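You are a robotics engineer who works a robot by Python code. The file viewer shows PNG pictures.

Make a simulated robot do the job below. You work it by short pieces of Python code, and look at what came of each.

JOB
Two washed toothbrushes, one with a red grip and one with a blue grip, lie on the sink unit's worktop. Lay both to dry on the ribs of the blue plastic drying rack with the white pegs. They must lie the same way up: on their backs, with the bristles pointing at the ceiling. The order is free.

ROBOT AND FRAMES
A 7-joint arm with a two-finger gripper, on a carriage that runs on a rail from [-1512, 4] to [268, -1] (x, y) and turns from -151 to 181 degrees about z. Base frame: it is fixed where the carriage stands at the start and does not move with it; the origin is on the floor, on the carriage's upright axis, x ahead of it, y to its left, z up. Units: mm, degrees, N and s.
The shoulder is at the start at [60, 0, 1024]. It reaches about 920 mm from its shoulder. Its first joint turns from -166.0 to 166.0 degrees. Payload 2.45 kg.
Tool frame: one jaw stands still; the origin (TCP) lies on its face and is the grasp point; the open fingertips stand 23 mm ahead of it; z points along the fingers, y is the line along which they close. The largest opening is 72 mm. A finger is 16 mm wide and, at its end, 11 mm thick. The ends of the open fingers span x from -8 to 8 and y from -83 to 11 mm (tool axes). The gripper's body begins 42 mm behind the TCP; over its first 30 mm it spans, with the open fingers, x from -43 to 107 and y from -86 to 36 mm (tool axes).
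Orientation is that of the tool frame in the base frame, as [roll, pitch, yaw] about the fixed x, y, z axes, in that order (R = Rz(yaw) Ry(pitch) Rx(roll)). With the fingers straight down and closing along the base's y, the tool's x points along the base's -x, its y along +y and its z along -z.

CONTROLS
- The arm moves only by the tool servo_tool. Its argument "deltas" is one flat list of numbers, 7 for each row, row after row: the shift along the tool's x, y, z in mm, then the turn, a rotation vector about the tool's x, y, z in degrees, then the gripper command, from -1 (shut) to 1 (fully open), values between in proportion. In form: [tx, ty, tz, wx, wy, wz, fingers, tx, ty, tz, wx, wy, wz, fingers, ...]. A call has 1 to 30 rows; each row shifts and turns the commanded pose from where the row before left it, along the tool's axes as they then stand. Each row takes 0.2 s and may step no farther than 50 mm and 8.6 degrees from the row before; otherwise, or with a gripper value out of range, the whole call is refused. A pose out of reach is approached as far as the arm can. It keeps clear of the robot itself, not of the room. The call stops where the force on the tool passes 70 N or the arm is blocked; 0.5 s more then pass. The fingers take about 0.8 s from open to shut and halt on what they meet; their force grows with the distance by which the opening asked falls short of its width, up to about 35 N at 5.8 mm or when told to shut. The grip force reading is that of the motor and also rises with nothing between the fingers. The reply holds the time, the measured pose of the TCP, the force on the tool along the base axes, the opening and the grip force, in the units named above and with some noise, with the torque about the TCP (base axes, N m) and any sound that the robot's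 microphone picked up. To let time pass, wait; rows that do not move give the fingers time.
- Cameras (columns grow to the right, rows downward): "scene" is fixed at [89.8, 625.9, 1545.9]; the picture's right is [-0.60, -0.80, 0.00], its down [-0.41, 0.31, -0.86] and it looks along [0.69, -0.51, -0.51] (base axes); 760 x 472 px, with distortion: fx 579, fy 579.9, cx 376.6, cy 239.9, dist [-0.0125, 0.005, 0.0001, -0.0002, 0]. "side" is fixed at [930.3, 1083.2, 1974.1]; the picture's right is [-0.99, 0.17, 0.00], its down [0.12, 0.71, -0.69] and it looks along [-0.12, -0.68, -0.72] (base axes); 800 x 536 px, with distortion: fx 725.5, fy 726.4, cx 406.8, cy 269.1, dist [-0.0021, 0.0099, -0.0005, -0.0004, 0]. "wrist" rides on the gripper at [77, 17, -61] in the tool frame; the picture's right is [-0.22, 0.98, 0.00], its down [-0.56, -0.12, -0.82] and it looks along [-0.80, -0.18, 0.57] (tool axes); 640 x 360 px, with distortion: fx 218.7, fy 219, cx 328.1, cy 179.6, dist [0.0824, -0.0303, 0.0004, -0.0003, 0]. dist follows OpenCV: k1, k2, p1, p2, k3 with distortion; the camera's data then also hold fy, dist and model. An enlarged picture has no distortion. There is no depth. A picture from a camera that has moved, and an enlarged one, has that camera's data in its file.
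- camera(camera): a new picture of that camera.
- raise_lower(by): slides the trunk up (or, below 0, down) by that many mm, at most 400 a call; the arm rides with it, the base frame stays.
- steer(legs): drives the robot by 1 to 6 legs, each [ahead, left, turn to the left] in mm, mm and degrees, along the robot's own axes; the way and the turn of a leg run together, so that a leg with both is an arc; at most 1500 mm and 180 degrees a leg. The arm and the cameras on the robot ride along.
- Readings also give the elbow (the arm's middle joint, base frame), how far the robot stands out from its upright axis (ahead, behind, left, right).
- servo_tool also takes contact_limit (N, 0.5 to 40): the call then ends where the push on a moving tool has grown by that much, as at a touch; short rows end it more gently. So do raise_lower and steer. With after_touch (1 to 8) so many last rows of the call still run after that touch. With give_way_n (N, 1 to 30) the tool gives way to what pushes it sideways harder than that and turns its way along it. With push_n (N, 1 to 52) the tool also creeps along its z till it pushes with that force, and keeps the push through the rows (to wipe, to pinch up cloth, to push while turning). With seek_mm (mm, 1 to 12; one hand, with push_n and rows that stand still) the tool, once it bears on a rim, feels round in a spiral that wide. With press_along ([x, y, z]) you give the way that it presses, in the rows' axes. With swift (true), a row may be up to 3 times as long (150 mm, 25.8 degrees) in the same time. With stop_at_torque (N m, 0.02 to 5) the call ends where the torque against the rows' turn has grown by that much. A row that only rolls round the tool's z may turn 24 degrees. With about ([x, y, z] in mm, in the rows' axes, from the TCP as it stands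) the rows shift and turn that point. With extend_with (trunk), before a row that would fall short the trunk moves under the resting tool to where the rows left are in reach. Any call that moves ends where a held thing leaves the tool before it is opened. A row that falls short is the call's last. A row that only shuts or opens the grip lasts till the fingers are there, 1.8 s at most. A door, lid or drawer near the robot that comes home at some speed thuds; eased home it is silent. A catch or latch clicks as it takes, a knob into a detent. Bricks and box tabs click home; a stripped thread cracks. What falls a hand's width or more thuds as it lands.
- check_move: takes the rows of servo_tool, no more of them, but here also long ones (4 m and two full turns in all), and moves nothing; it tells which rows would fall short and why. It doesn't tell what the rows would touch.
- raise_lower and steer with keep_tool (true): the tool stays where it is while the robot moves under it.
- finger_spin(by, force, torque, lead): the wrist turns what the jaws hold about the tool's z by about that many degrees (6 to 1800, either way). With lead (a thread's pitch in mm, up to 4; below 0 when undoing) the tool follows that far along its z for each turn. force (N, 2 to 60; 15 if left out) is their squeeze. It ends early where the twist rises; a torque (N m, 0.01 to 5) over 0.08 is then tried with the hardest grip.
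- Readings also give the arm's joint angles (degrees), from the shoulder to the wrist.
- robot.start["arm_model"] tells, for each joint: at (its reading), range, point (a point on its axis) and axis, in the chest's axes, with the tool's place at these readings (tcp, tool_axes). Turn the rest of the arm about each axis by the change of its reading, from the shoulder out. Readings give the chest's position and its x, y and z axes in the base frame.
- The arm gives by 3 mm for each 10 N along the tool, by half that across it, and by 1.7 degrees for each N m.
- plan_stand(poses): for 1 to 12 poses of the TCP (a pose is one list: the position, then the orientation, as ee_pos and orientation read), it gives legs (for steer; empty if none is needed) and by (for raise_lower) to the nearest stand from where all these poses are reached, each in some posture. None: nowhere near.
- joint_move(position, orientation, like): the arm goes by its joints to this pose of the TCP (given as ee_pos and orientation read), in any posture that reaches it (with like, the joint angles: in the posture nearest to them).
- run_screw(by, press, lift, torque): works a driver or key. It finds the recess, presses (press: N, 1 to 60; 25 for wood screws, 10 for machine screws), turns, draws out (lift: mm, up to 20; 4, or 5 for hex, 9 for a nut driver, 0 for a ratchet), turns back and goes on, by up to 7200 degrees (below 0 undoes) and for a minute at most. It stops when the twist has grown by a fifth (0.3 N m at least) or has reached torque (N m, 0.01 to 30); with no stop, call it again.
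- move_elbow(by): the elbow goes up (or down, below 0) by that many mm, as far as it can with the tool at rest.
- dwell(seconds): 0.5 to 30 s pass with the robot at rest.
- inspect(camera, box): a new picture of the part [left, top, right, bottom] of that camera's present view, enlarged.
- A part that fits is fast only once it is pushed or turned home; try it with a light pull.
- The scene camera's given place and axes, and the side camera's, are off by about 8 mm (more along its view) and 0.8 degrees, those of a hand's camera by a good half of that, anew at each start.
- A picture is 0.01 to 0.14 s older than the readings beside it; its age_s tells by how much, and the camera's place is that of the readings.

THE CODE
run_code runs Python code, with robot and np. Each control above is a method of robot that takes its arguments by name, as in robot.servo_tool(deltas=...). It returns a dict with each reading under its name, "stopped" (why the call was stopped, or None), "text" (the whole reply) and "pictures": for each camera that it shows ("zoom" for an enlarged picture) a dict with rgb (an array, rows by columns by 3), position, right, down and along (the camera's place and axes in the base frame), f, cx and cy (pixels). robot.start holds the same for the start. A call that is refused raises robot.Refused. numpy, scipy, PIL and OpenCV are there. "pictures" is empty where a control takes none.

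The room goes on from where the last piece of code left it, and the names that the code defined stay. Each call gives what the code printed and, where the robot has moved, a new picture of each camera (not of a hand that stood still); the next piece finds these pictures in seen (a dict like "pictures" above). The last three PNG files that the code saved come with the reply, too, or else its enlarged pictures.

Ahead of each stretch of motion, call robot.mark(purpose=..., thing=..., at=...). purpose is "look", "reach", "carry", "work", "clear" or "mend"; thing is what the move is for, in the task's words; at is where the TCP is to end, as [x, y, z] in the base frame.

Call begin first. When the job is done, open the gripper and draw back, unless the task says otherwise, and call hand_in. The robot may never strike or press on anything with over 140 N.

Request:
begin()

```text
The code runs in /workdir/runs/start0.
time: 0.0
ee_pos: [442.9, -150.8, 1219.5]
orientation: [-180.0, 0.1, 179.9]
contact_force: [-0.2, 0.2, 0.5]
ft_torque: [-0.04, -0.01, 0.0]
grip_width: 72.0
finger_force: 0.1
joint angles: [28.8, 6.7, 8.1, 93.9, -29.7, 95.2, -49.2]
elbow: [135.8, -36.8, 1422.0]
trunk travel left (down, up): [-507.0, 83.0]
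robot x, y, heading: [-1.4, 2.7, 0.1]
stands out: [507.0, 1722.0, 230.0, 237.0]
chest position: [-0.5, 0.0, 1024.3]
chest axes: [[1.0, 0.0, 0.0], [0.0, 1.0, 0.0], [0.0, 0.0, 1.0]]
at 0 s; pictures: scene, wrist, side
```

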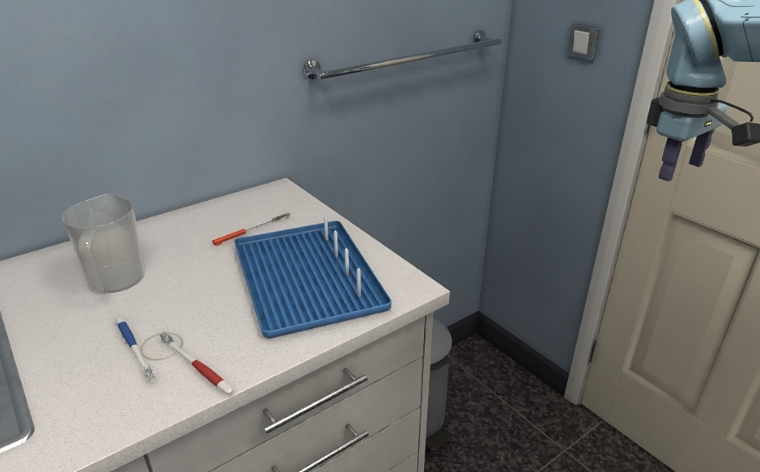

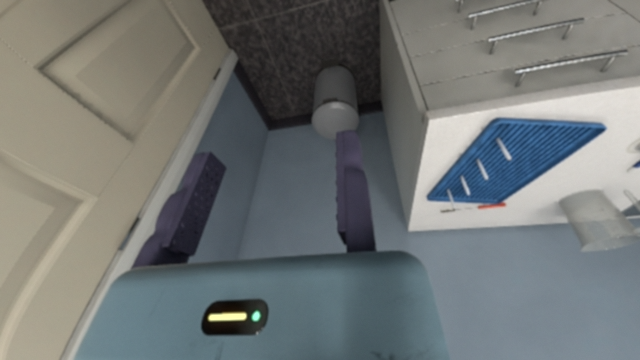

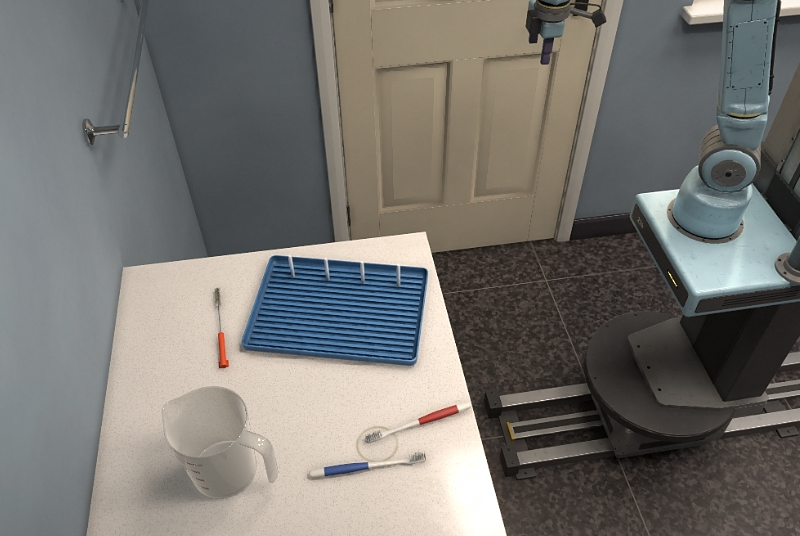

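```python
print(robot.start.keys())
print(robot.start['arm_model'])
from PIL import Image
def save(p,name):
    Image.fromarray(np.asarray(p['rgb']).astype(np.uint8)).save(name)
z1=robot.inspect(camera='side',box=[295,385,485,500])['pictures']['zoom']
z2=robot.inspect(camera='scene',box=[95,300,255,410])['pictures']['zoom']
z3=robot.inspect(camera='side',box=[230,235,445,380])['pictures']['zoom']
for z in (z1,z2,z3): print({k:v for k,v in z.items() if k!='rgb'}, z['rgb'].shape)
save(z1,'a.png');save(z2,'b.png');save(z3,'c.png')
for k,z in robot.start['pictures'].items(): print(k,{k:v for k,v in z.items() if k!='rgb'})
```

```text
dict_keys(['stopped', 'text', 'time', 'ee_pos', 'orientation', 'contact_force', 'ft_torque', 'grip_width', 'finger_force', 'joint angles', 'elbow', 'trunk travel left (down, up)', 'robot x, y, heading', 'stands out', 'chest position', 'chest axes', 'pictures', 'arm_model'])
{'at': [28.75, 6.74, 8.11, 93.86, -29.66, 95.16, -49.22], 'range': [[-164.0, 164.0], [-84.0, 118.0], [-147.0, 147.0], [2.0, 147.0], [-164.0, 164.0], [-164.0, 164.0], [-172.0, 172.0]], 'point': [[60.0, 0.0, -168.4], [60.0, 0.0, 0.0], [72.5, -6.9, 120.9], [137.3, -36.2, 398.6], [239.2, -75.1, 417.3], [442.1, -151.0, 377.1], [442.1, -151.0, 307.1]], 'axis': [[0.0, 0.0, -1.0], [0.481, 0.8767, 0.0], [0.1028, -0.0564, 0.9931], [0.3534, 0.9353, 0.0165], [0.9208, -0.3447, -0.1827], [0.6557, 0.5656, -0.5002], [0.0001, -0.0001, -1.0]], 'slides': [False, False, False, False, False, False, False], 'tcp': [442.1, -151.0, 195.5], 'tool_axes': [[-1.0, -0.0001, -0.0001], [-0.0001, 1.0, -0.0001], [0.0001, -0.0001, -1.0]]}
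{'position': array([ 930.3, 1083.2, 1974.1]), 'right': array([-0.9858,  0.1682,  0.    ]), 'down': array([ 0.1218,  0.714 , -0.6894]), 'along': array([-0.116 , -0.6796, -0.7243]), 'f': 3053.0, 'cx': 470.4, 'cy': -460.4, 'age_s': 0.11} (538, 800, 3)
{'position': array([  89.8,  625.9, 1545.9]), 'right': array([-0.5991, -0.8007,  0.    ]), 'down': array([-0.4111,  0.3076, -0.8581]), 'along': array([ 0.6871, -0.5141, -0.5135]), 'f': 2479.7, 'cx': 1245.4, 'cy': -257.2, 'age_s': 0.08} (473, 760, 3)
{'position': array([ 930.3, 1083.2, 1974.1]), 'right': array([-0.9858,  0.1682,  0.    ]), 'down': array([ 0.1218,  0.714 , -0.6894]), 'along': array([-0.116 , -0.6796, -0.7243]), 'f': 2691.4, 'cx': 656.9, 'cy': 126.4, 'age_s': 0.11} (538, 800, 3)
scene {'position': array([  89.8,  625.9, 1545.9]), 'right': array([-0.5991, -0.8007,  0.    ]), 'down': array([-0.4111,  0.3076, -0.8581]), 'along': array([ 0.6871, -0.5141, -0.5135]), 'f': 579.0, 'cx': 376.6, 'cy': 239.9, 'fy': 579.9, 'dist': array([-0.0125,  0.005 ,  0.0001, -0.0002,  0.    ]), 'model': 'radial', 'age_s': 0.08}
wrist {'position': array([ 364.6, -135. , 1279.8]), 'right': array([ 0.217 ,  0.9762, -0.001 ]), 'down': array([ 0.5597, -0.1236,  0.8194]), 'along': array([ 0.7998, -0.1784, -0.5732]), 'f': 218.7, 'cx': 328.1, 'cy': 179.6, 'fy': 219.0, 'dist': array([ 0.0824, -0.0303,  0.0004, -0.0003,  0.    ]), 'model': 'radial', 'age_s': 0.034}
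side {'position': array([ 930.3, 1083.2, 1974.1]), 'right': array([-0.9858,  0.1682,  0.    ]), 'down': array([ 0.1218,  0.714 , -0.6894]), 'along': array([-0.116 , -0.6796, -0.7243]), 'f': 725.5, 'cx': 406.8, 'cy': 269.1, 'fy': 726.4, 'dist': array([-0.0021,  0.0099, -0.0005, -0.0004,  0.    ]), 'model': 'radial', 'age_s': 0.11}
at 0 s; pictures: a.png, b.png, c.png
```

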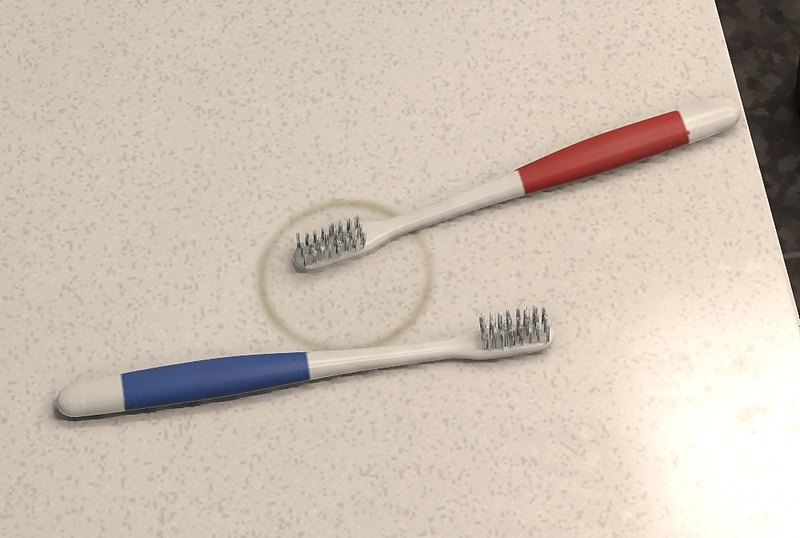

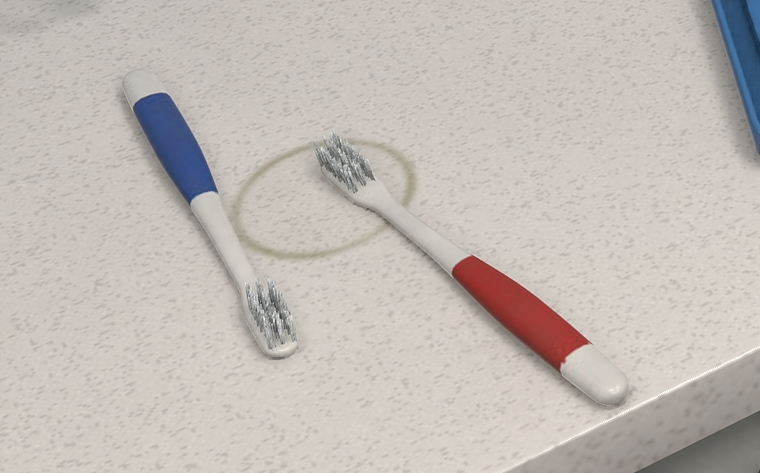

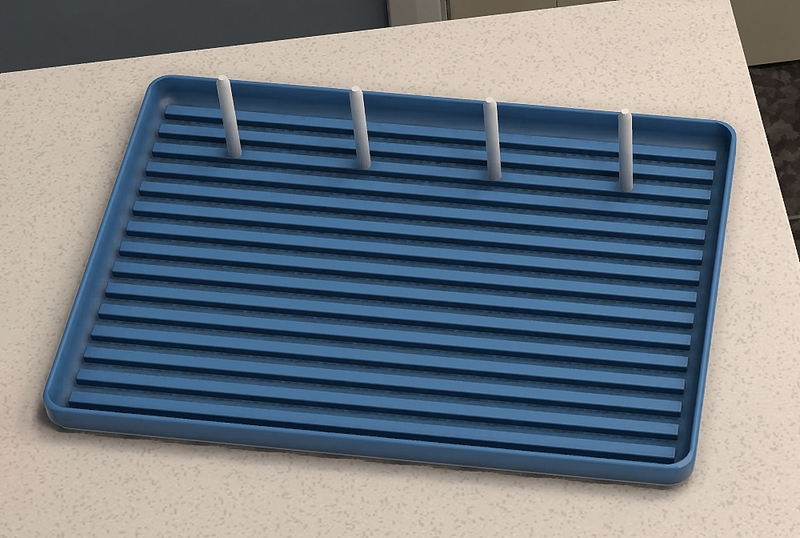

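```python
import cv2
def ray(p,u,v):
    if 'dist' in p:
        K=np.array([[p['f'],0,p['cx']],[0,p['fy'],p['cy']],[0,0,1]])
        x,y=cv2.undistortPoints(np.array([[[u,v]]],float),K,np.array(p['dist'])).ravel()
    else:
        x=(u-p['cx'])/p['f'];y=(v-p['cy'])/p['f']
    d=x*np.array(p['right'])+y*np.array(p['down'])+np.array(p['along'])
    return np.array(p['position'],float),d/np.linalg.norm(d)
def tri(*obs):
    A=np.zeros((3,3));b=np.zeros(3);rs=[ray(*o) for o in obs]
    for o,d in rs:
        M=np.eye(3)-np.outer(d,d);A+=M;b+=M@o
    X=np.linalg.solve(A,b)
    return X,[round(float(np.linalg.norm(np.cross(X-o,d))),1) for o,d in rs]
def onz(p,u,v,z):
    o,d=ray(p,u,v);return o+d*(z-o[2])/d[2]
def proj(p,X):
    d=np.array(X,float)-p['position'];x=d@p['right']/(d@p['along']);y=d@p['down']/(d@p['along'])
    if 'dist' in p:
        k1,k2,p1,p2,k3=p['dist'];r=x*x+y*y;s=1+k1*r+k2*r*r
        x,y=x*s+2*p1*x*y+p2*(r+2*x*x),y*s+p1*(r+2*y*y)+2*p2*x*y
    return np.array([p['cx']+p['f']*x,p['cy']+p.get('fy',p['f'])*y])
np.set_printoptions(precision=1,suppress=True)
pts={'red_butt':((738,111),(617,396)),'red_g1':((685,127),(575,358)),'red_g2':((520,181),(462,265)),'red_tip':((296,260),(325,162)),
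'blue_butt':((57,402),(137,75)),'blue_g1':((122,391),(150,98)),'blue_g2':((308,365),(204,196)),'blue_tip':((553,338),(284,352))}
for k,(a,b) in pts.items(): print(k,tri((z1,*a),(z2,*b)))
S=robot.start['pictures']
print('corner',tri((S['side'],426,232),(S['scene'],450,291)), tri((S['side'],123,267),(S['scene'],287,178)))
z4=robot.inspect(camera='scene',box=[220,205,410,345])['pictures']['zoom']
z5=robot.inspect(camera='side',box=[350,415,440,475])['pictures']['zoom']
z6=robot.inspect(camera='scene',box=[125,325,205,390])['pictures']['zoom']
save(z4,'a.png');save(z5,'b.png');save(z6,'c.png')
```

```text
red_butt (array([708.4, 429.6, 921. ]), [1.8, 1.8])
red_g1 (array([731.6, 434.5, 923. ]), [1.6, 1.6])
red_g2 (array([801.2, 447.5, 921.9]), [1.9, 1.9])
red_tip (array([892.9, 466.1, 918. ]), [2.6, 2.6])
blue_butt (array([989.5, 509.7, 918.4]), [1.5, 1.5])
blue_g1 (array([965. , 511.1, 922.7]), [1.0, 1.0])
blue_g2 (array([894.7, 511.7, 921.8]), [1.0, 1.0])
blue_tip (array([800.7, 513.8, 917.4]), [1.0, 1.0])
corner (array([703.4,  -3.7, 918.6]), [2.1, 2.1]) (array([1324.2,   -9.4,  915.2]), [2.1, 2.1])
at 0 s; pictures: a.png, b.png, c.png
```

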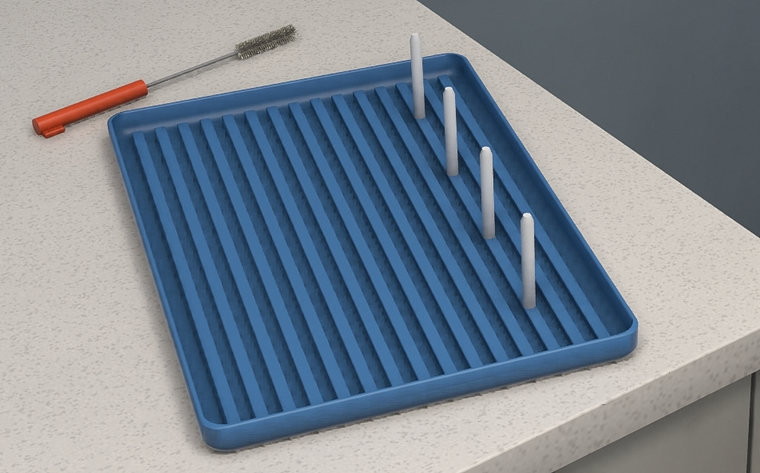

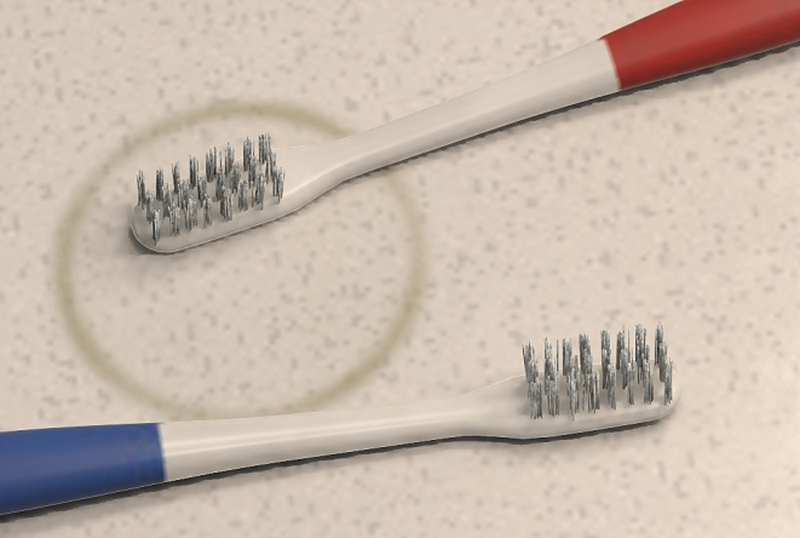

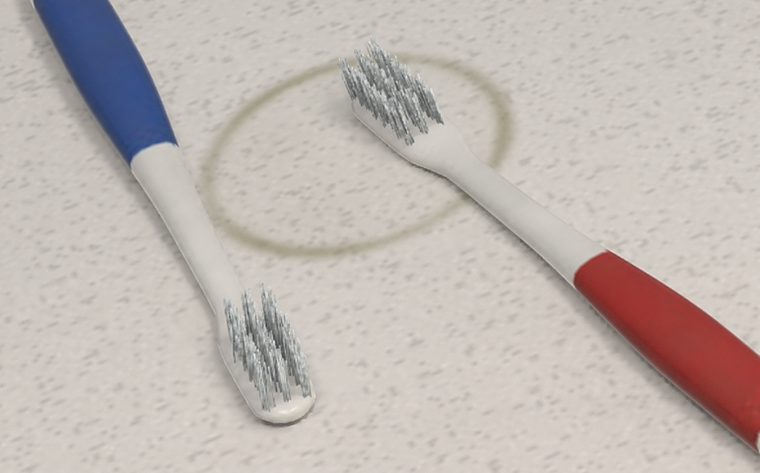

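```python
pp={'c_far_wall':((155,78),(463,56)),'c_far_front':((732,125),(635,326)),'c_near_front':((688,472),(207,428)),'c_near_wall':((47,406),(110,118)),
'pt1':((222,77),(415,35)),'pt2':((356,89),(449,89)),'pt3':((490,100),(486,149)),'pt4':((626,111),(527,215)),
'pb1':((235,154),(420,116)),'pb2':((364,165),(452,173)),'pb3':((494,177),(489,235)),'pb4':((626,188),(529,305)),
'rib1_front':((674,453),(232,419)),'rib1_wall':((72,398),(138,133)),'ribL_front':((716,155),(603,336)),'ribL_wall':((166,109),(444,77))}
for k,(a,b) in pp.items(): print(k,tri((z3,*a),(z4,*b)))
z7=robot.inspect(camera='side',box=[140,370,330,510])['pictures']['zoom']
z8=robot.inspect(camera='scene',box=[30,180,200,305])['pictures']['zoom']
z9=robot.inspect(camera='wrist',box=[400,80,640,260])['pictures']['zoom']
save(z7,'a.png');save(z8,'b.png');save(z9,'c.png')
```

```text
c_far_wall (array([1026.3,   25.1,  930.5]), [2.1, 2.1])
c_far_front (array([724.8, 118.9, 936.9]), [2.3, 2.3])
c_near_front (array([787.1, 333.5, 933.1]), [0.6, 0.6])
c_near_wall (array([1087. ,  243.7,  932.8]), [1.9, 1.9])
pt1 (array([987.3,  83.6, 982.4]), [2.5, 2.5])
pt2 (array([919.9, 103.5, 982.5]), [2.2, 2.2])
pt3 (array([852.9, 123.2, 982.5]), [2.4, 2.4])
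pt4 (array([785.5, 143.4, 983.2]), [2.4, 2.4])
pb1 (array([987.2,  83.5, 924.7]), [2.0, 2.0])
pb2 (array([920.2, 103.6, 924.9]), [2.3, 2.3])
pb3 (array([853.3, 123. , 924.7]), [1.9, 1.9])
pb4 (array([785.9, 143. , 924.8]), [2.2, 2.2])
rib1_front (array([791.2, 318.2, 928.5]), [0.8, 0.8])
rib1_wall (array([1076.5,  231.8,  922.4]), [1.5, 1.5])
ribL_front (array([735.7, 131.6, 929.3]), [2.0, 2.0])
ribL_wall (array([1022.1,   42.7,  923.1]), [2.3, 2.3])
at 0 s; pictures: a.png, b.png, c.png
```

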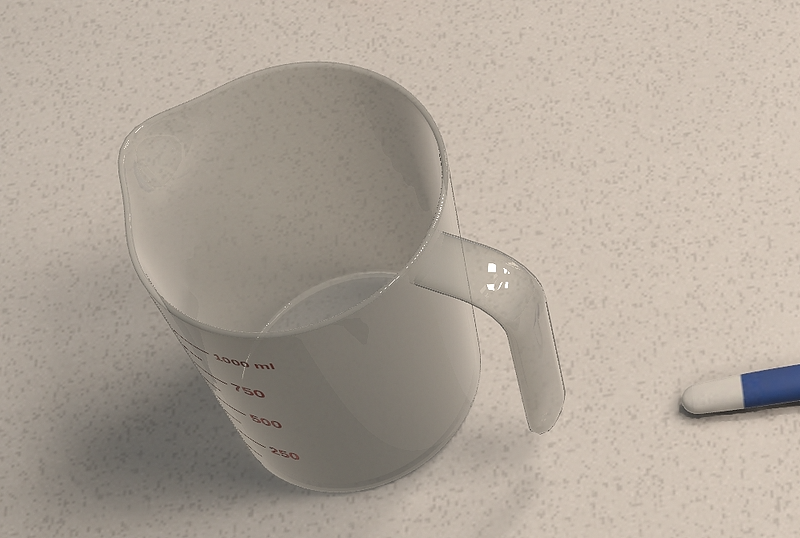

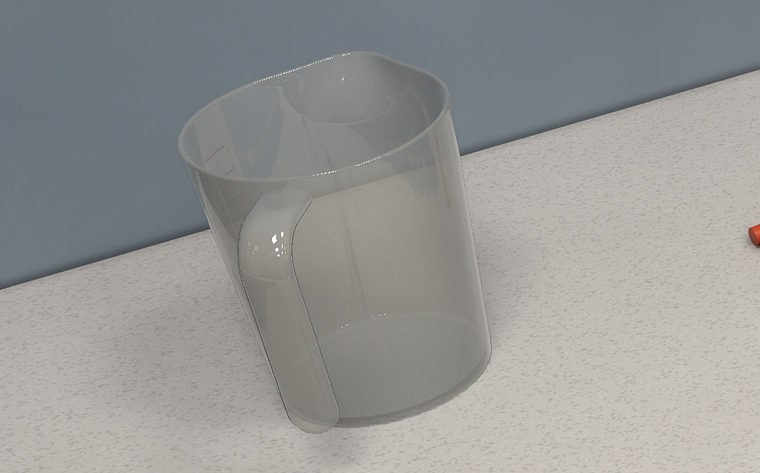

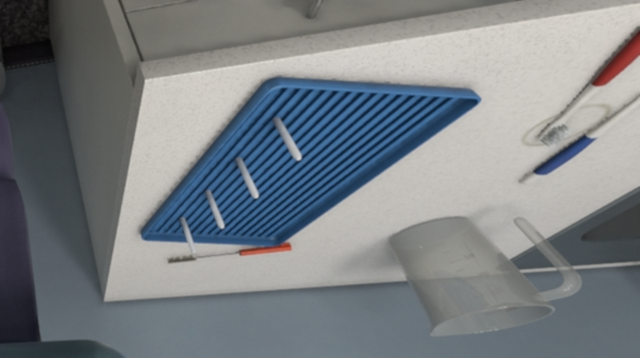

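```python
print('jug handle low',tri((z7,542,430),(z8,314,430)),'handle top',tri((z7,525,290),(z8,262,245)))
print('jug rim centre',onz(z7,290,200,1065),onz(z8,315,120,1065))
g1=robot.inspect(camera='scene',box=[630,60,760,195])['pictures']['zoom']
g2=robot.inspect(camera='side',box=[505,0,625,80])['pictures']['zoom']
g3=robot.inspect(camera='wrist',box=[120,110,420,280])['pictures']['zoom']
save(g1,'a.png');save(g2,'b.png');save(g3,'c.png')
from scipy.spatial.transform import Rotation as Rot
def Rtool(head,tilt,flip=False):
    # head: heading of brush axis; tilt: fingers lean outward (wrist towards the robot)
    R0=np.diag([-1.,1,-1])
    if flip: R0=np.diag([1.,-1,-1])
    return Rot.from_euler('z',head,degrees=True).as_matrix()@Rot.from_euler('y',-tilt,degrees=True).as_matrix()@R0
def eul(R): return list(Rot.from_matrix(R).as_euler('xyz',degrees=True))
for flip in (False,True):
  for t in (0,10,15,20,25,30):
    try:
        r=robot.plan_stand(poses=[[905,519,940]+eul(Rtool(-1,t,flip)),[780,452,940]+eul(Rtool(11,0,flip))])
        print(flip,t,r['text'])
    except robot.Refused as e: print(e)
```

```text
jug handle low (array([1044.7,  525.2,  942.2]), [0.5, 0.5]) handle top (array([1036.9,  524.1, 1046.7]), [0.7, 0.7])
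jug rim centre [1120.4  481.4 1065. ] [1105.6  480.5 1065. ]
False 0 legs: None
by: None
False 10 legs: None
by: None
False 15 legs: None
by: None
False 20 legs: None
by: None
False 25 legs: None
by: None
False 30 legs: None
by: None
True 0 legs: None
by: None
True 10 legs: None
by: None
True 15 legs: None
by: None
True 20 legs: None
by: None
True 25 legs: None
by: None
True 30 legs: None
by: None
at 0 s; pictures: scene, wrist, side, a.png, b.png, c.png
```

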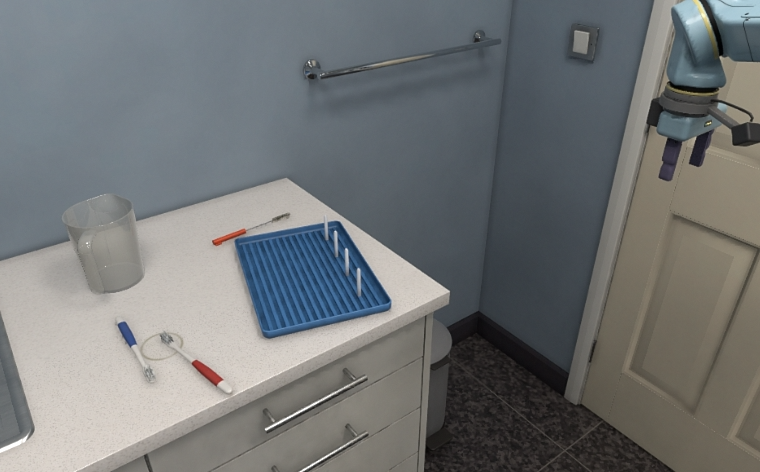

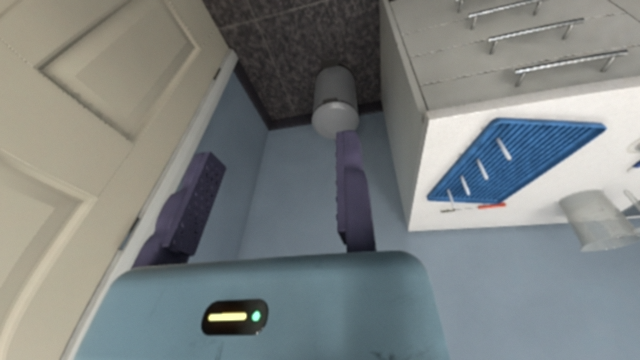

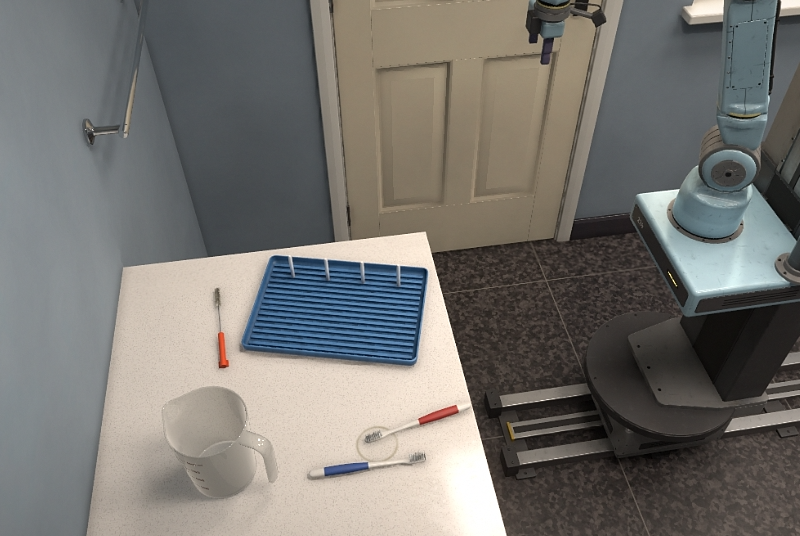

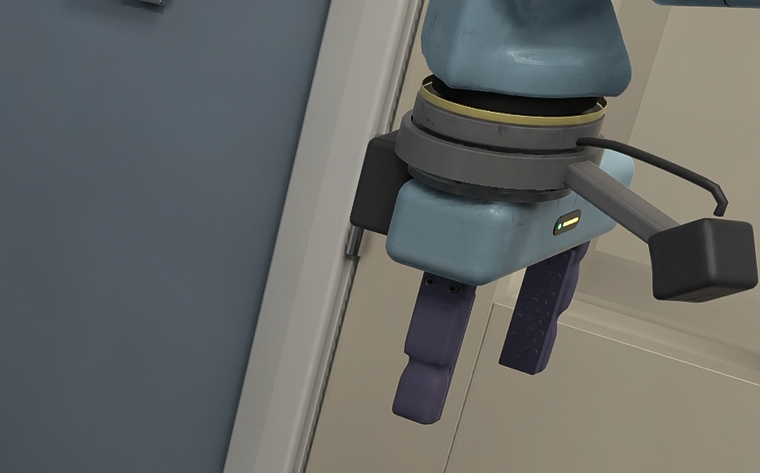

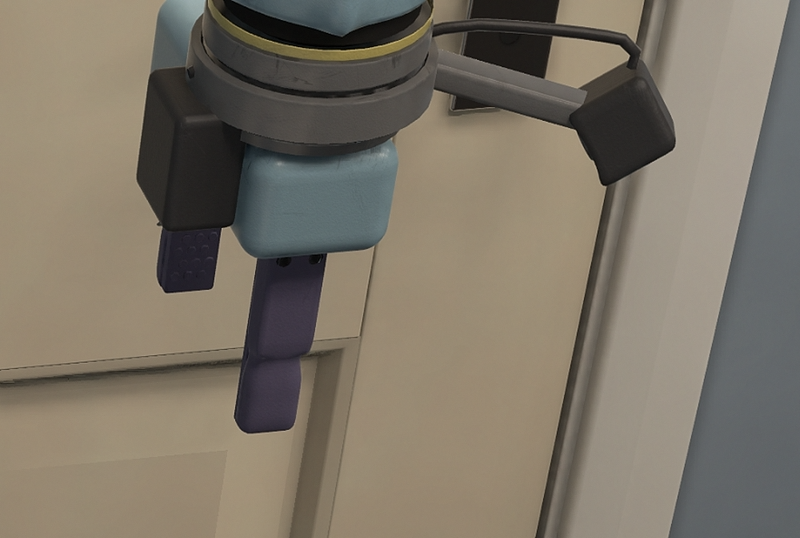

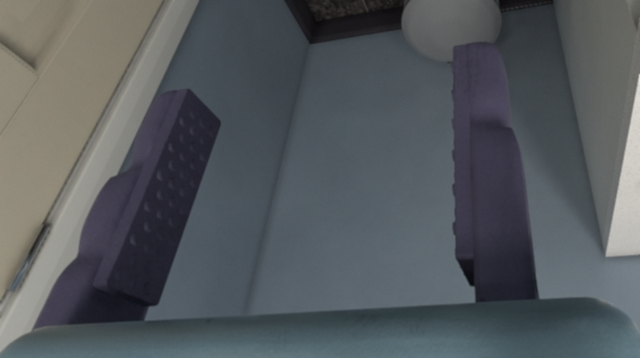

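```python
from scipy.optimize import least_squares
AM=robot.start['arm_model']
q0=np.array(AM['at']);PT=np.array(AM['point']);AX=np.array(AM['axis']);AX/=np.linalg.norm(AX,axis=1)[:,None];RG=np.array(AM['range'])
def fk(q,st=(0,0,0,1024.3),full=False):
    R=Rot.from_euler('z',st[2],degrees=True).as_matrix();t=np.array([st[0],st[1],st[3]],float);P=[]
    for i in range(7):
        P.append(R@PT[i]+t)
        Ri=Rot.from_rotvec(AX[i]*np.radians(q[i]-q0[i])).as_matrix()
        t=t+R@(PT[i]-Ri@PT[i]);R=R@Ri
    p=R@np.array(AM['tcp'])+t;Rt=R@np.array(AM['tool_axes']).T
    return (p,Rt,P) if full else (p,Rt)
for e in (2,10,15,20,25,30,35,40,50,60):
    q=q0.copy();q[3]=e;P=fk(q,full=True)[2];print(e,round(np.linalg.norm(P[5]-P[1]),1),end='; ')
def ik(p,R,st,qi=q0):
    def f(q):
        a,b=fk(q,st);return np.r_[a-p,300*Rot.from_matrix(b@R.T).as_rotvec(),0.01*(q-qi)]
    s=least_squares(f,np.clip(qi,RG[:,0]+1,RG[:,1]-1),bounds=(RG[:,0],RG[:,1]))
    return s.x,round(np.linalg.norm(s.fun[:6]),1)
print()
for st in ((265,0,0,1024),(265,0,35,1024),(265,0,35,1090)):
  for flip in (False,True):
    for t in (0,15,25,35):
        R=Rtool(-1,t,flip);p=np.array([900,512,917])-23*R[:,2]+7*R[:,1]
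        print(st,flip,t,*ik(p,R,st))
for nm,pose in (('red',[780,452,940]+eul(Rtool(11,0))),('red15',[780,452,940]+eul(Rtool(11,15))),('rack',[900,220,950]+eul(Rtool(28,0))),('b40',[890,519,940]+eul(Rtool(-1,40))),('b35f',[890,505,940]+eul(Rtool(-1,35,True))),('b45f',[885,505,940]+eul(Rtool(-1,45,True))),('b25',[880,519,940]+eul(Rtool(-1,25))),('b20',[860,519,940]+eul(Rtool(-1,20)))):
    print(nm,robot.plan_stand(poses=[pose])['text'].replace('\n',' '))
```

```text
2 731.2; 10 733.9; 15 733.8; 20 732.3; 25 729.5; 30 725.3; 35 719.7; 40 712.7; 50 694.8; 60 671.7; 
(265, 0, 0, 1024) False 0 [-43.1  77.5 -11.4  12.1 -21.8 104.9   8.7] 40.0
(265, 0, 0, 1024) False 15 [-45.4  77.6  -5.8  12.2 -33.6  94.6  17.7] 7.2
(265, 0, 0, 1024) False 25 [-47.5  67.7  -2.3  36.1 -38.2  70.9  35.3] 0.0
(265, 0, 0, 1024) False 35 [-51.7  63.4  -8.2  49.3 -41.   55.2  50.5] 0.0
(265, 0, 0, 1024) True 0 [ -41.6   77.3   -3.    12.1  -30.6  105.9 -171.6] 32.0
(265, 0, 0, 1024) True 15 [ -42.3   74.3   11.6   19.7  -49.5   91.1 -158.1] 0.0
(265, 0, 0, 1024) True 25 [ -40.2   65.4   18.1   42.9  -59.9   70.8 -136.4] 0.0
(265, 0, 0, 1024) True 35 [ -41.5   61.7   15.9   54.2  -69.3   60.1 -119.1] 0.0
(265, 0, 35, 1024) False 0 [ -5.6  77.3 -10.7  12.1 -23.4 106.7   5.5] 27.9
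(265, 0, 35, 1024) False 15 [ -8.   70.2  -2.9  28.5 -32.   83.6  21.1] 0.0
(265, 0, 35, 1024) False 25 [-12.2  63.1  -8.6  46.7 -29.3  62.4  34.6] 0.0
(265, 0, 35, 1024) False 35 [-18.9  60.6 -18.5  57.4 -27.2  46.9  46.3] 0.0
(265, 0, 35, 1024) True 0 [  -1.3   77.7   27.3   12.2  -61.6  108.6 -172. ] 20.2
(265, 0, 35, 1024) True 15 [  -1.8   67.    16.9   36.9  -50.8   80.2 -151.2] 0.0
(265, 0, 35, 1024) True 25 [  -1.7   61.6   17.3   51.5  -57.8   64.8 -134. ] 0.0
(265, 0, 35, 1024) True 35 [  -4.2   58.3   13.4   61.4  -66.8   54.2 -116.8] 0.0
(265, 0, 35, 1090) False 0 [ -5.4  82.3  -9.2  12.1 -21.9 100.4   8.5] 23.1
(265, 0, 35, 1090) False 15 [ -8.2  73.2  -3.4  33.6 -28.5  73.7  26. ] 0.0
(265, 0, 35, 1090) False 25 [-13.2  67.7 -10.9  48.9 -25.2  54.6  38.3] 0.0
(265, 0, 35, 1090) False 35 [-21.2  66.6 -23.9  58.5 -19.1  39.7  47.9] 0.0
(265, 0, 35, 1090) True 0 [  -3.6   82.2    1.9   12.2  -33.3  101.4 -171.4] 15.4
(265, 0, 35, 1090) True 15 [  -0.9   70.9   18.3   40.5  -51.3   72.1 -145.2] 0.0
(265, 0, 35, 1090) True 25 [  -1.7   66.2   17.    53.5  -59.3   58.2 -127.6] 0.0
(265, 0, 35, 1090) True 35 [  -4.9   63.4   11.6   62.4  -69.2   48.5 -109.2] 0.0
red legs: [[265.5, -0.7, 0.0]] by: 0.0
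red15 legs: [[265.5, -0.7, 0.0]] by: 0.0
rack legs: [[265.5, -0.7, 0.0]] by: 0.0
b40 legs: [[265.5, -0.7, 0.0]] by: 0.0
b35f legs: [[265.5, -0.7, 0.0]] by: 0.0
b45f legs: [[265.5, -0.7, 0.0]] by: 0.0
b25 legs: [[265.5, -0.7, 0.0], [0.0, 0.0, 30.0]] by: 0.0
b20 legs: [[265.5, -0.7, 0.0], [0.0, 0.0, 30.0]] by: 0.0
at 0 s; pictures: scene, wrist, side
```

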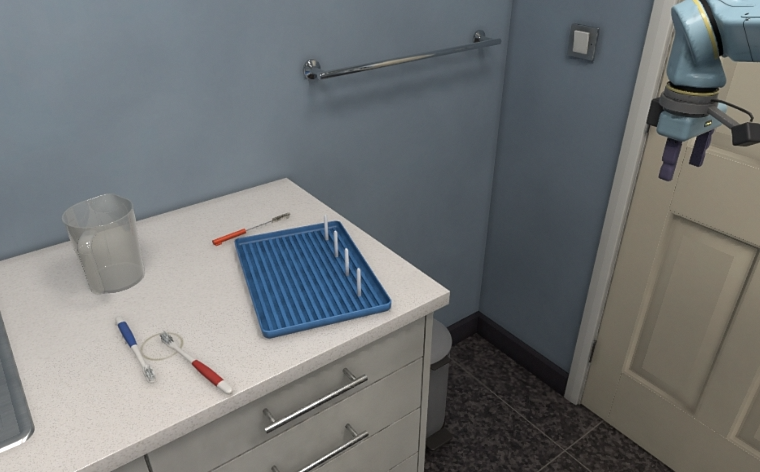

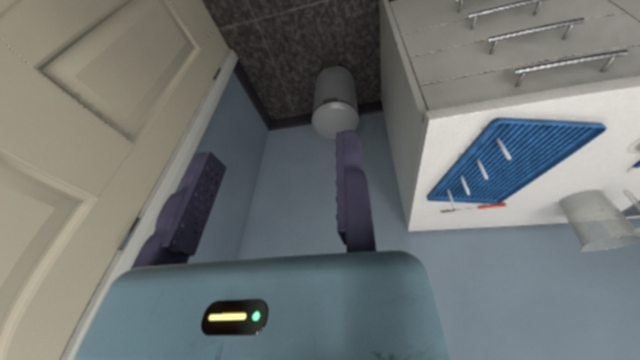

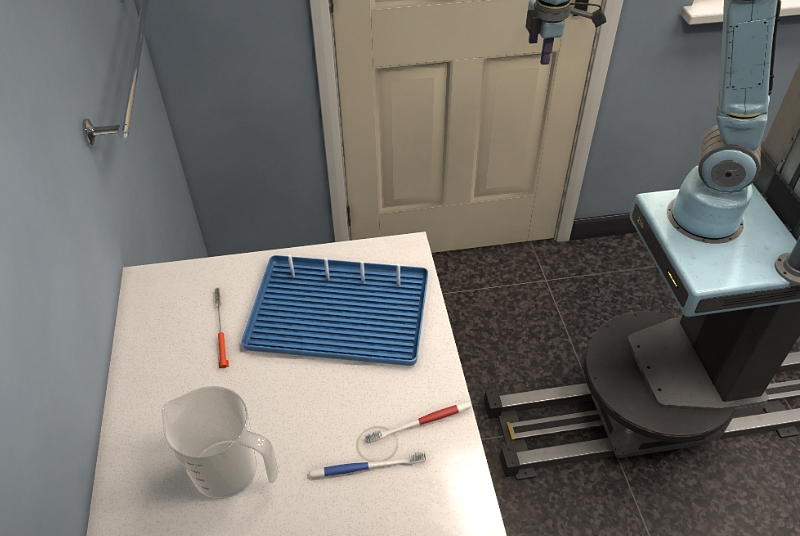

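```python
robot.mark(purpose='reach',thing='toothbrush with the red grip',at=[779,453,940])
r=robot.steer(legs=[[265.5,-0.7,0],[0,0,33]])
print(r['text'])
```

```text
time: 3.5
ee_pos: [712.4, 115.8, 1219.4]
orientation: [180.0, 0.0, -146.7]
contact_force: [0.7, -0.7, -0.4]
ft_torque: [0.02, 0.01, 0.02]
grip_width: 72.0
finger_force: 0.1
joint angles: [28.7, 6.7, 8.1, 93.9, -29.7, 95.2, -49.2]
elbow: [395.6, 43.3, 1422.2]
trunk travel left (down, up): [-507.0, 83.0]
robot x, y, heading: [259.8, -3.3, 33.3]
stands out: [507.0, 1719.0, 1196.0, 237.0]
chest position: [258.5, -1.5, 1024.1]
chest axes: [[0.8351, 0.5501, 0.0], [-0.5501, 0.8351, 0.0], [0.0, 0.0, 1.0]]
at 4 s; pictures: scene, wrist, side
```

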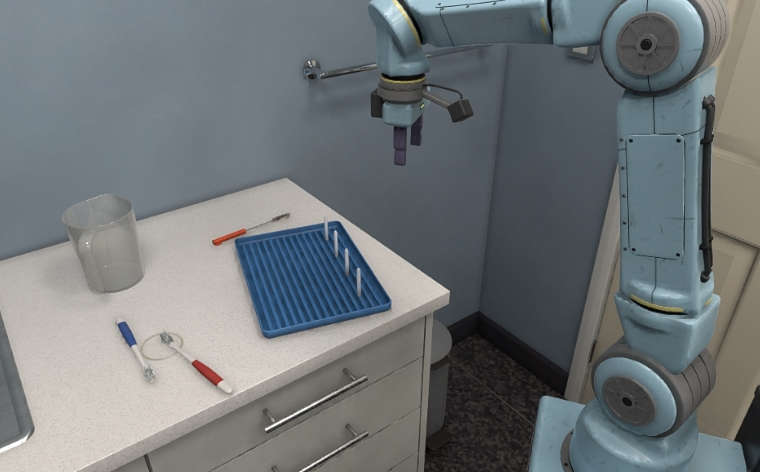

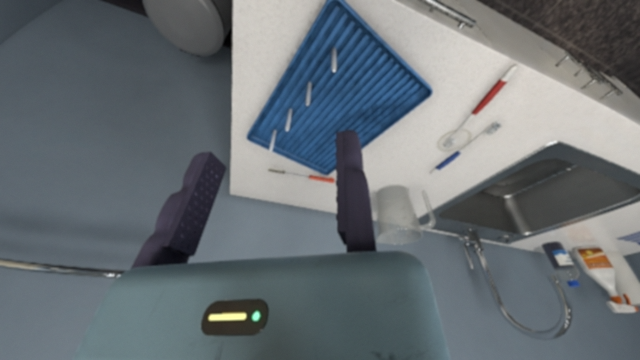

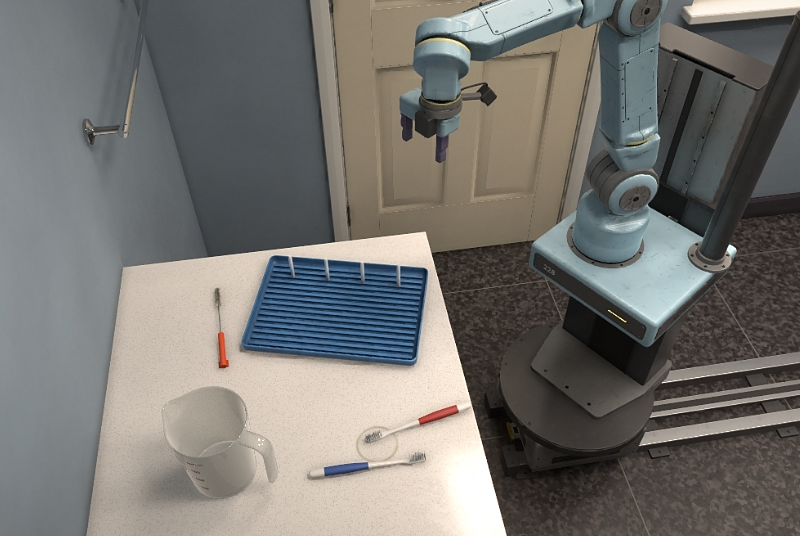

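```python
last=r
W1=seen['wrist']
def pose(r): return np.array(r['ee_pos'],float),Rot.from_euler('xyz',r['orientation'],degrees=True).as_matrix()
def G(w): return float(np.clip(2*w/72-1,-1,1))
def rows_from(p,R,seq):
    out=[]
    for (p1,R1,g) in seq:
        out+=list(R.T@(p1-p))+list(Rot.from_matrix(R.T@R1).as_rotvec(degrees=True))+[g];p,R=p1,R1
    return [float(x) for x in out]
def bez(ctrl,R0,R1,g0,g1,n,ease=True,rot_end=0.9,rot_start=0.0):
    from math import comb
    C=np.array(ctrl,float);m=len(C)-1;ts=np.linspace(0,1,400)
    P=sum(comb(m,i)*((1-ts)**(m-i)*ts**i)[:,None]*C[i] for i in range(m+1))
    L=np.r_[0,np.cumsum(np.linalg.norm(np.diff(P,axis=0),axis=1))];L=L/max(L[-1],1e-9)
    rv=Rot.from_matrix(R0.T@R1).as_rotvec();seq=[]
    for k in range(1,n+1):
        s=k/n
        if ease: s=0.3*s+0.7*(3*s*s-2*s**3)
        p=np.array([np.interp(s,L,P[:,j]) for j in range(3)]);a=np.clip((s-rot_start)/(rot_end-rot_start),0,1)
        seq.append((p,R0@Rot.from_rotvec(rv*a).as_matrix(),g1 if g0 is None else g0+(g1-g0)*a))
    return seq
def overlay(z,pts,name,col=(0,255,0)):
    im=np.ascontiguousarray(z['rgb']).astype(np.uint8).copy()
    for X in pts:
        u=proj(z,X);cv2.circle(im,(int(round(u[0])),int(round(u[1]))),2,col,-1)
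    Image.fromarray(im).save(name)
def tips(r):
    p,R=pose(r);w=r['grip_width']
    return [p+R@np.array([x,y,23]) for x in(-8,8) for y in (0,11,-w,-w-11)]
def zoomat(cam,X,hw,ref=None):
    c=ref or S[cam];u=proj(c,X);H,W=c['rgb'].shape[:2];hh=hw*H/W
    return robot.inspect(camera=cam,box=[int(max(0,u[0]-hw)),int(max(0,u[1]-hh)),int(min(W,u[0]+hw)),int(min(H,u[1]+hh))])['pictures']['zoom']
p,R=pose(last)
c1=zoomat('scene',p,63);c2=zoomat('side',p,66);r1=last
overlay(c1,tips(last),'a.png');overlay(c2,tips(last),'b.png')
c3=robot.inspect(camera='wrist',box=[220,0,540,200])['pictures']['zoom']
TP={k:tri((z1,*a),(z2,*b))[0] for k,(a,b) in pts.items()};TP.update({k:tri((z3,*a),(z4,*b))[0] for k,(a,b) in pp.items()})
overlay(c3,TP.values(),'c.png')
for t in (15,20,25):
    Rb=Rtool(-1,t);pb=np.array([900,512,917])-23*Rb[:,2]+7*Rb[:,1]
    print(t,robot.check_move(deltas=rows_from(p,R,[(np.array([779,453,1000]),Rtool(11,0),0),(np.array([779,453,940]),Rtool(11,0),0),(np.array([860,220,960]),Rtool(23,0),0),(pb-60*Rb[:,2],Rb,0),(pb,Rb,0),(pb+[0,0,50],Rb,0)]))['text'])
```

```text
15 would fall short: row 6 (row 6: the arm is stretched; short by 13.0 mm and 0.0 degrees; the last pose is in reach with the trunk moved by 50.0 mm; with extend_with the robot looks for a place from which the rows are in reach)
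20 every row is in reach
25 every row is in reach
at 4 s; pictures: scene, wrist, side, a.png, b.png, c.png
```

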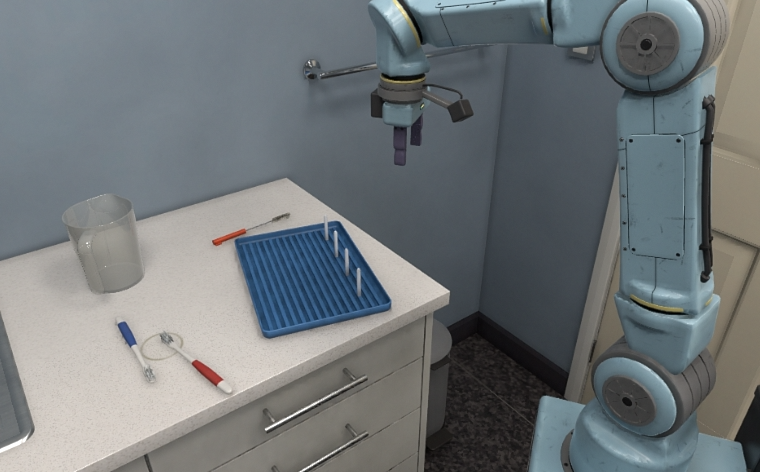

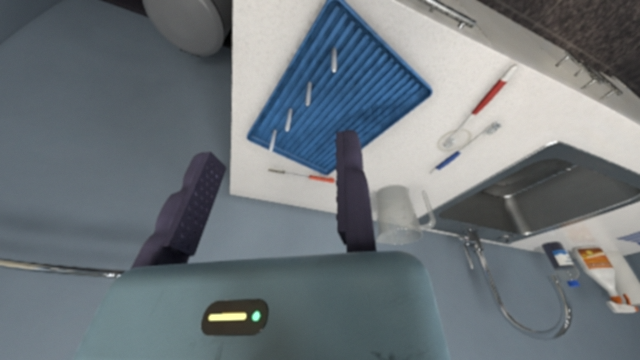

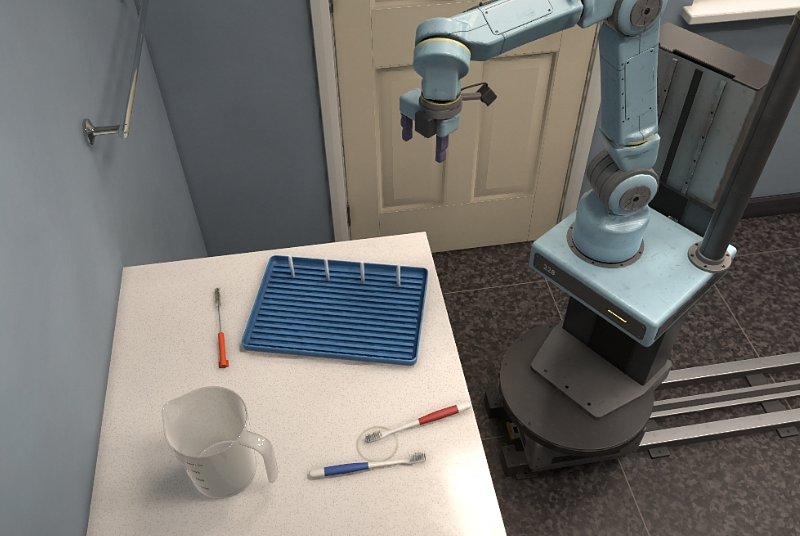

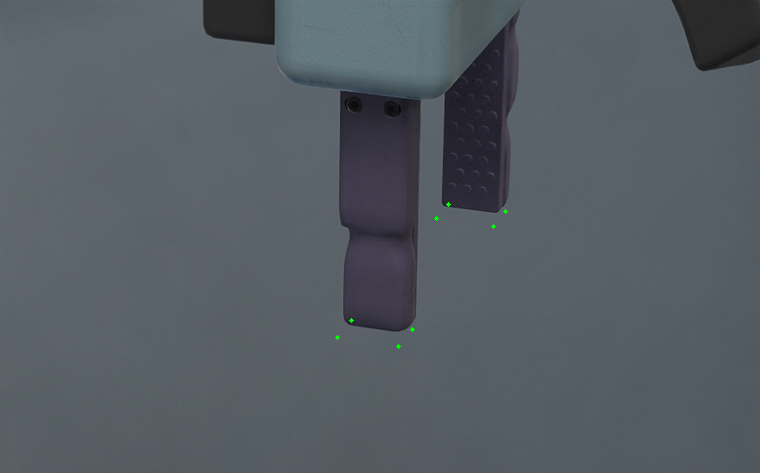

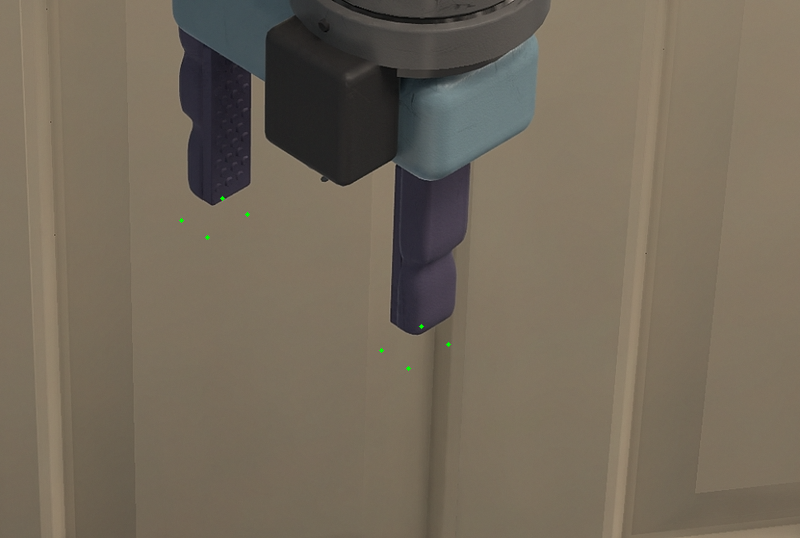

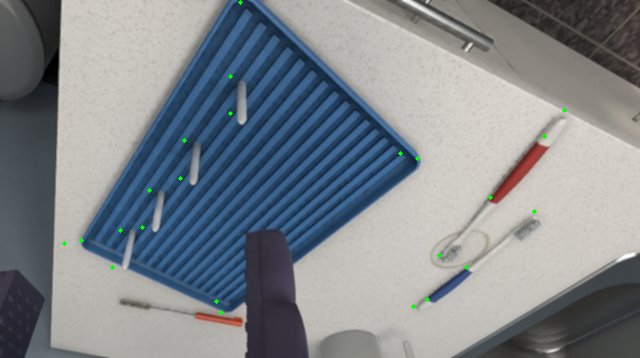

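```python
p,R=pose(last)
tg=np.array([779,460,980.]);Rr=Rtool(11,0)
robot.mark(purpose='reach',thing='toothbrush with the red grip',at=[779,460,936])
seq=bez([p,[770,420,1180],tg+[0,0,90],tg],R,Rr,1,G(36),15)
last=robot.servo_tool(deltas=rows_from(p,R,seq));print(last['text'])
p,R=pose(last);r2=last
d1=zoomat('scene',p+[10,0,-45],75);d2=zoomat('side',p+[10,0,-45],75)
d3=robot.inspect(camera='wrist',box=[190,0,470,190])['pictures']['zoom']
overlay(d1,tips(last),'a.png');overlay(d2,tips(last),'b.png');overlay(d3,list(TP.values())+tips(last),'c.png')
```

```text
time: 7.0
ee_pos: [778.5, 459.9, 979.7]
orientation: [-179.7, -0.1, -168.9]
contact_force: [-0.7, 0.0, 0.3]
ft_torque: [0.0, -0.05, -0.02]
grip_width: 37.3
finger_force: 0.0
joint angles: [-4.0, 48.1, 9.8, 68.0, -29.7, 76.4, 15.1]
elbow: [564.2, 234.7, 1266.3]
joints allow a turn about the tool's z of: [250.0, -200.0]
trunk travel left (down, up): [-507.0, 83.0]
robot x, y, heading: [259.8, -3.3, 33.3]
stands out: [738.0, 1719.0, 1196.0, 223.0]
chest position: [258.5, -1.4, 1024.2]
chest axes: [[0.835, 0.5503, 0.0001], [-0.5503, 0.835, 0.0], [0.0, 0.0, 1.0]]
at 7 s; pictures: scene, wrist, side, a.png, b.png, c.png
```

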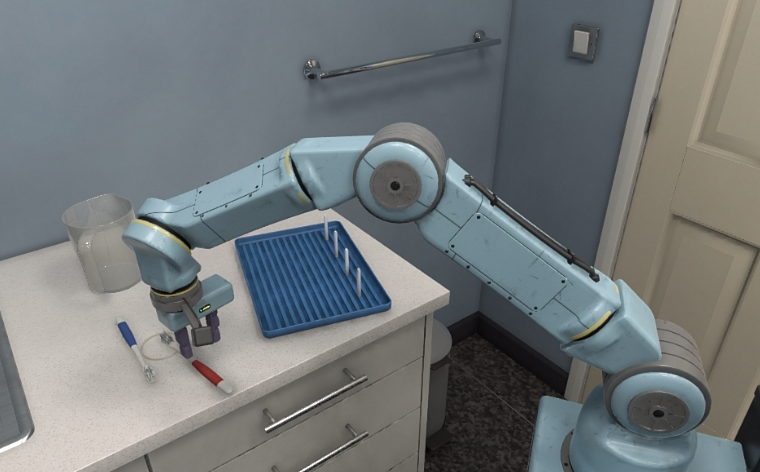

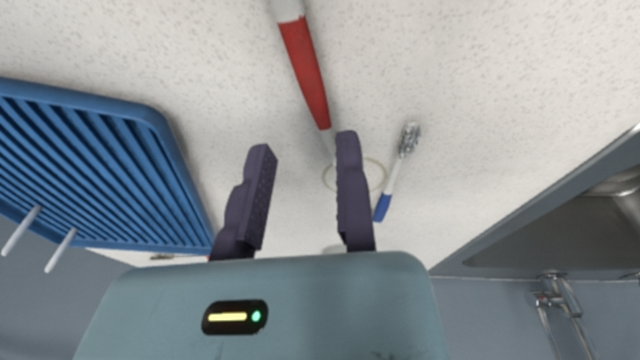

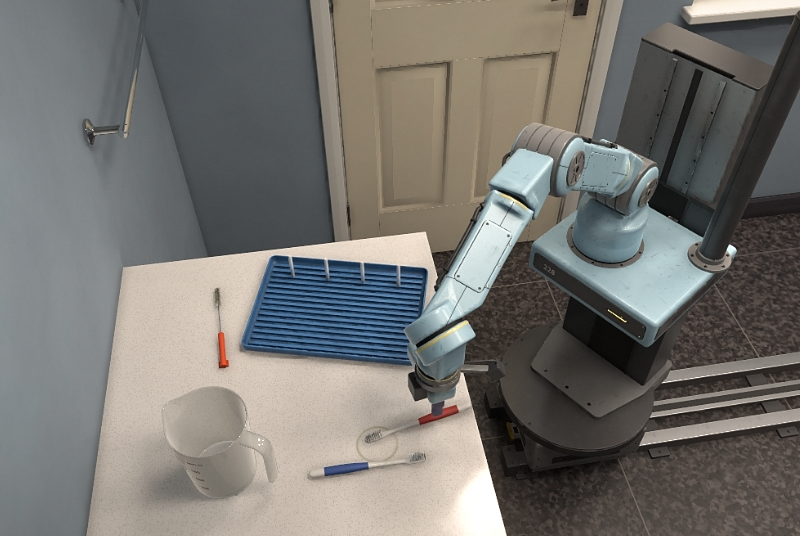

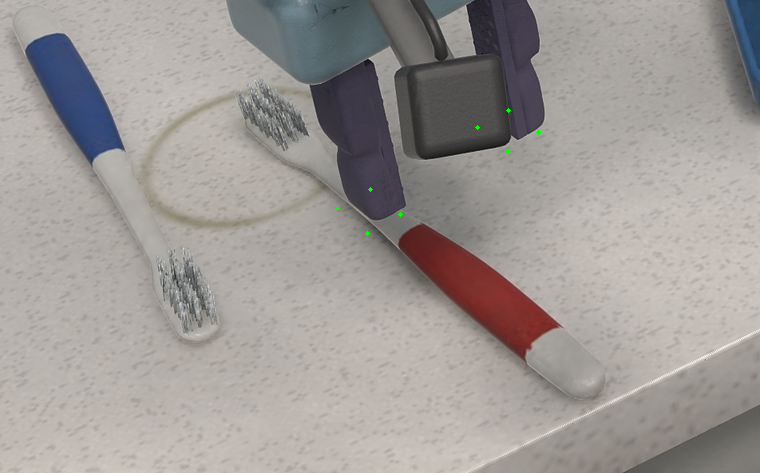

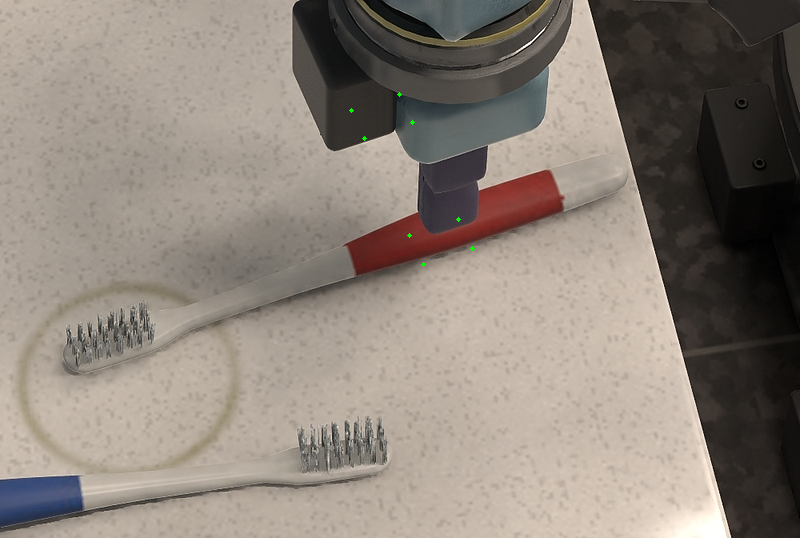

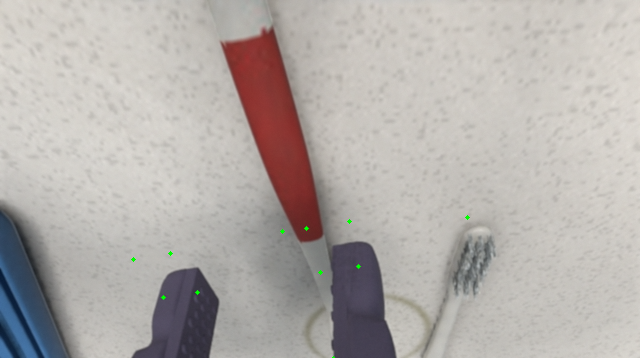

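```python
e1=robot.inspect(camera='wrist',box=[0,60,260,290])['pictures']['zoom']
e2=robot.inspect(camera='wrist',box=[230,110,440,230])['pictures']['zoom']
def big(z,name,s=2):
    im=Image.fromarray(np.asarray(z['rgb']).astype(np.uint8));im.resize((im.width*s,im.height*s),Image.BICUBIC).save(name)
big(e1,'a.png');big(e2,'b.png');big(c3,'c.png')
```

```text
at 7 s; pictures: a.png, b.png, c.png
```

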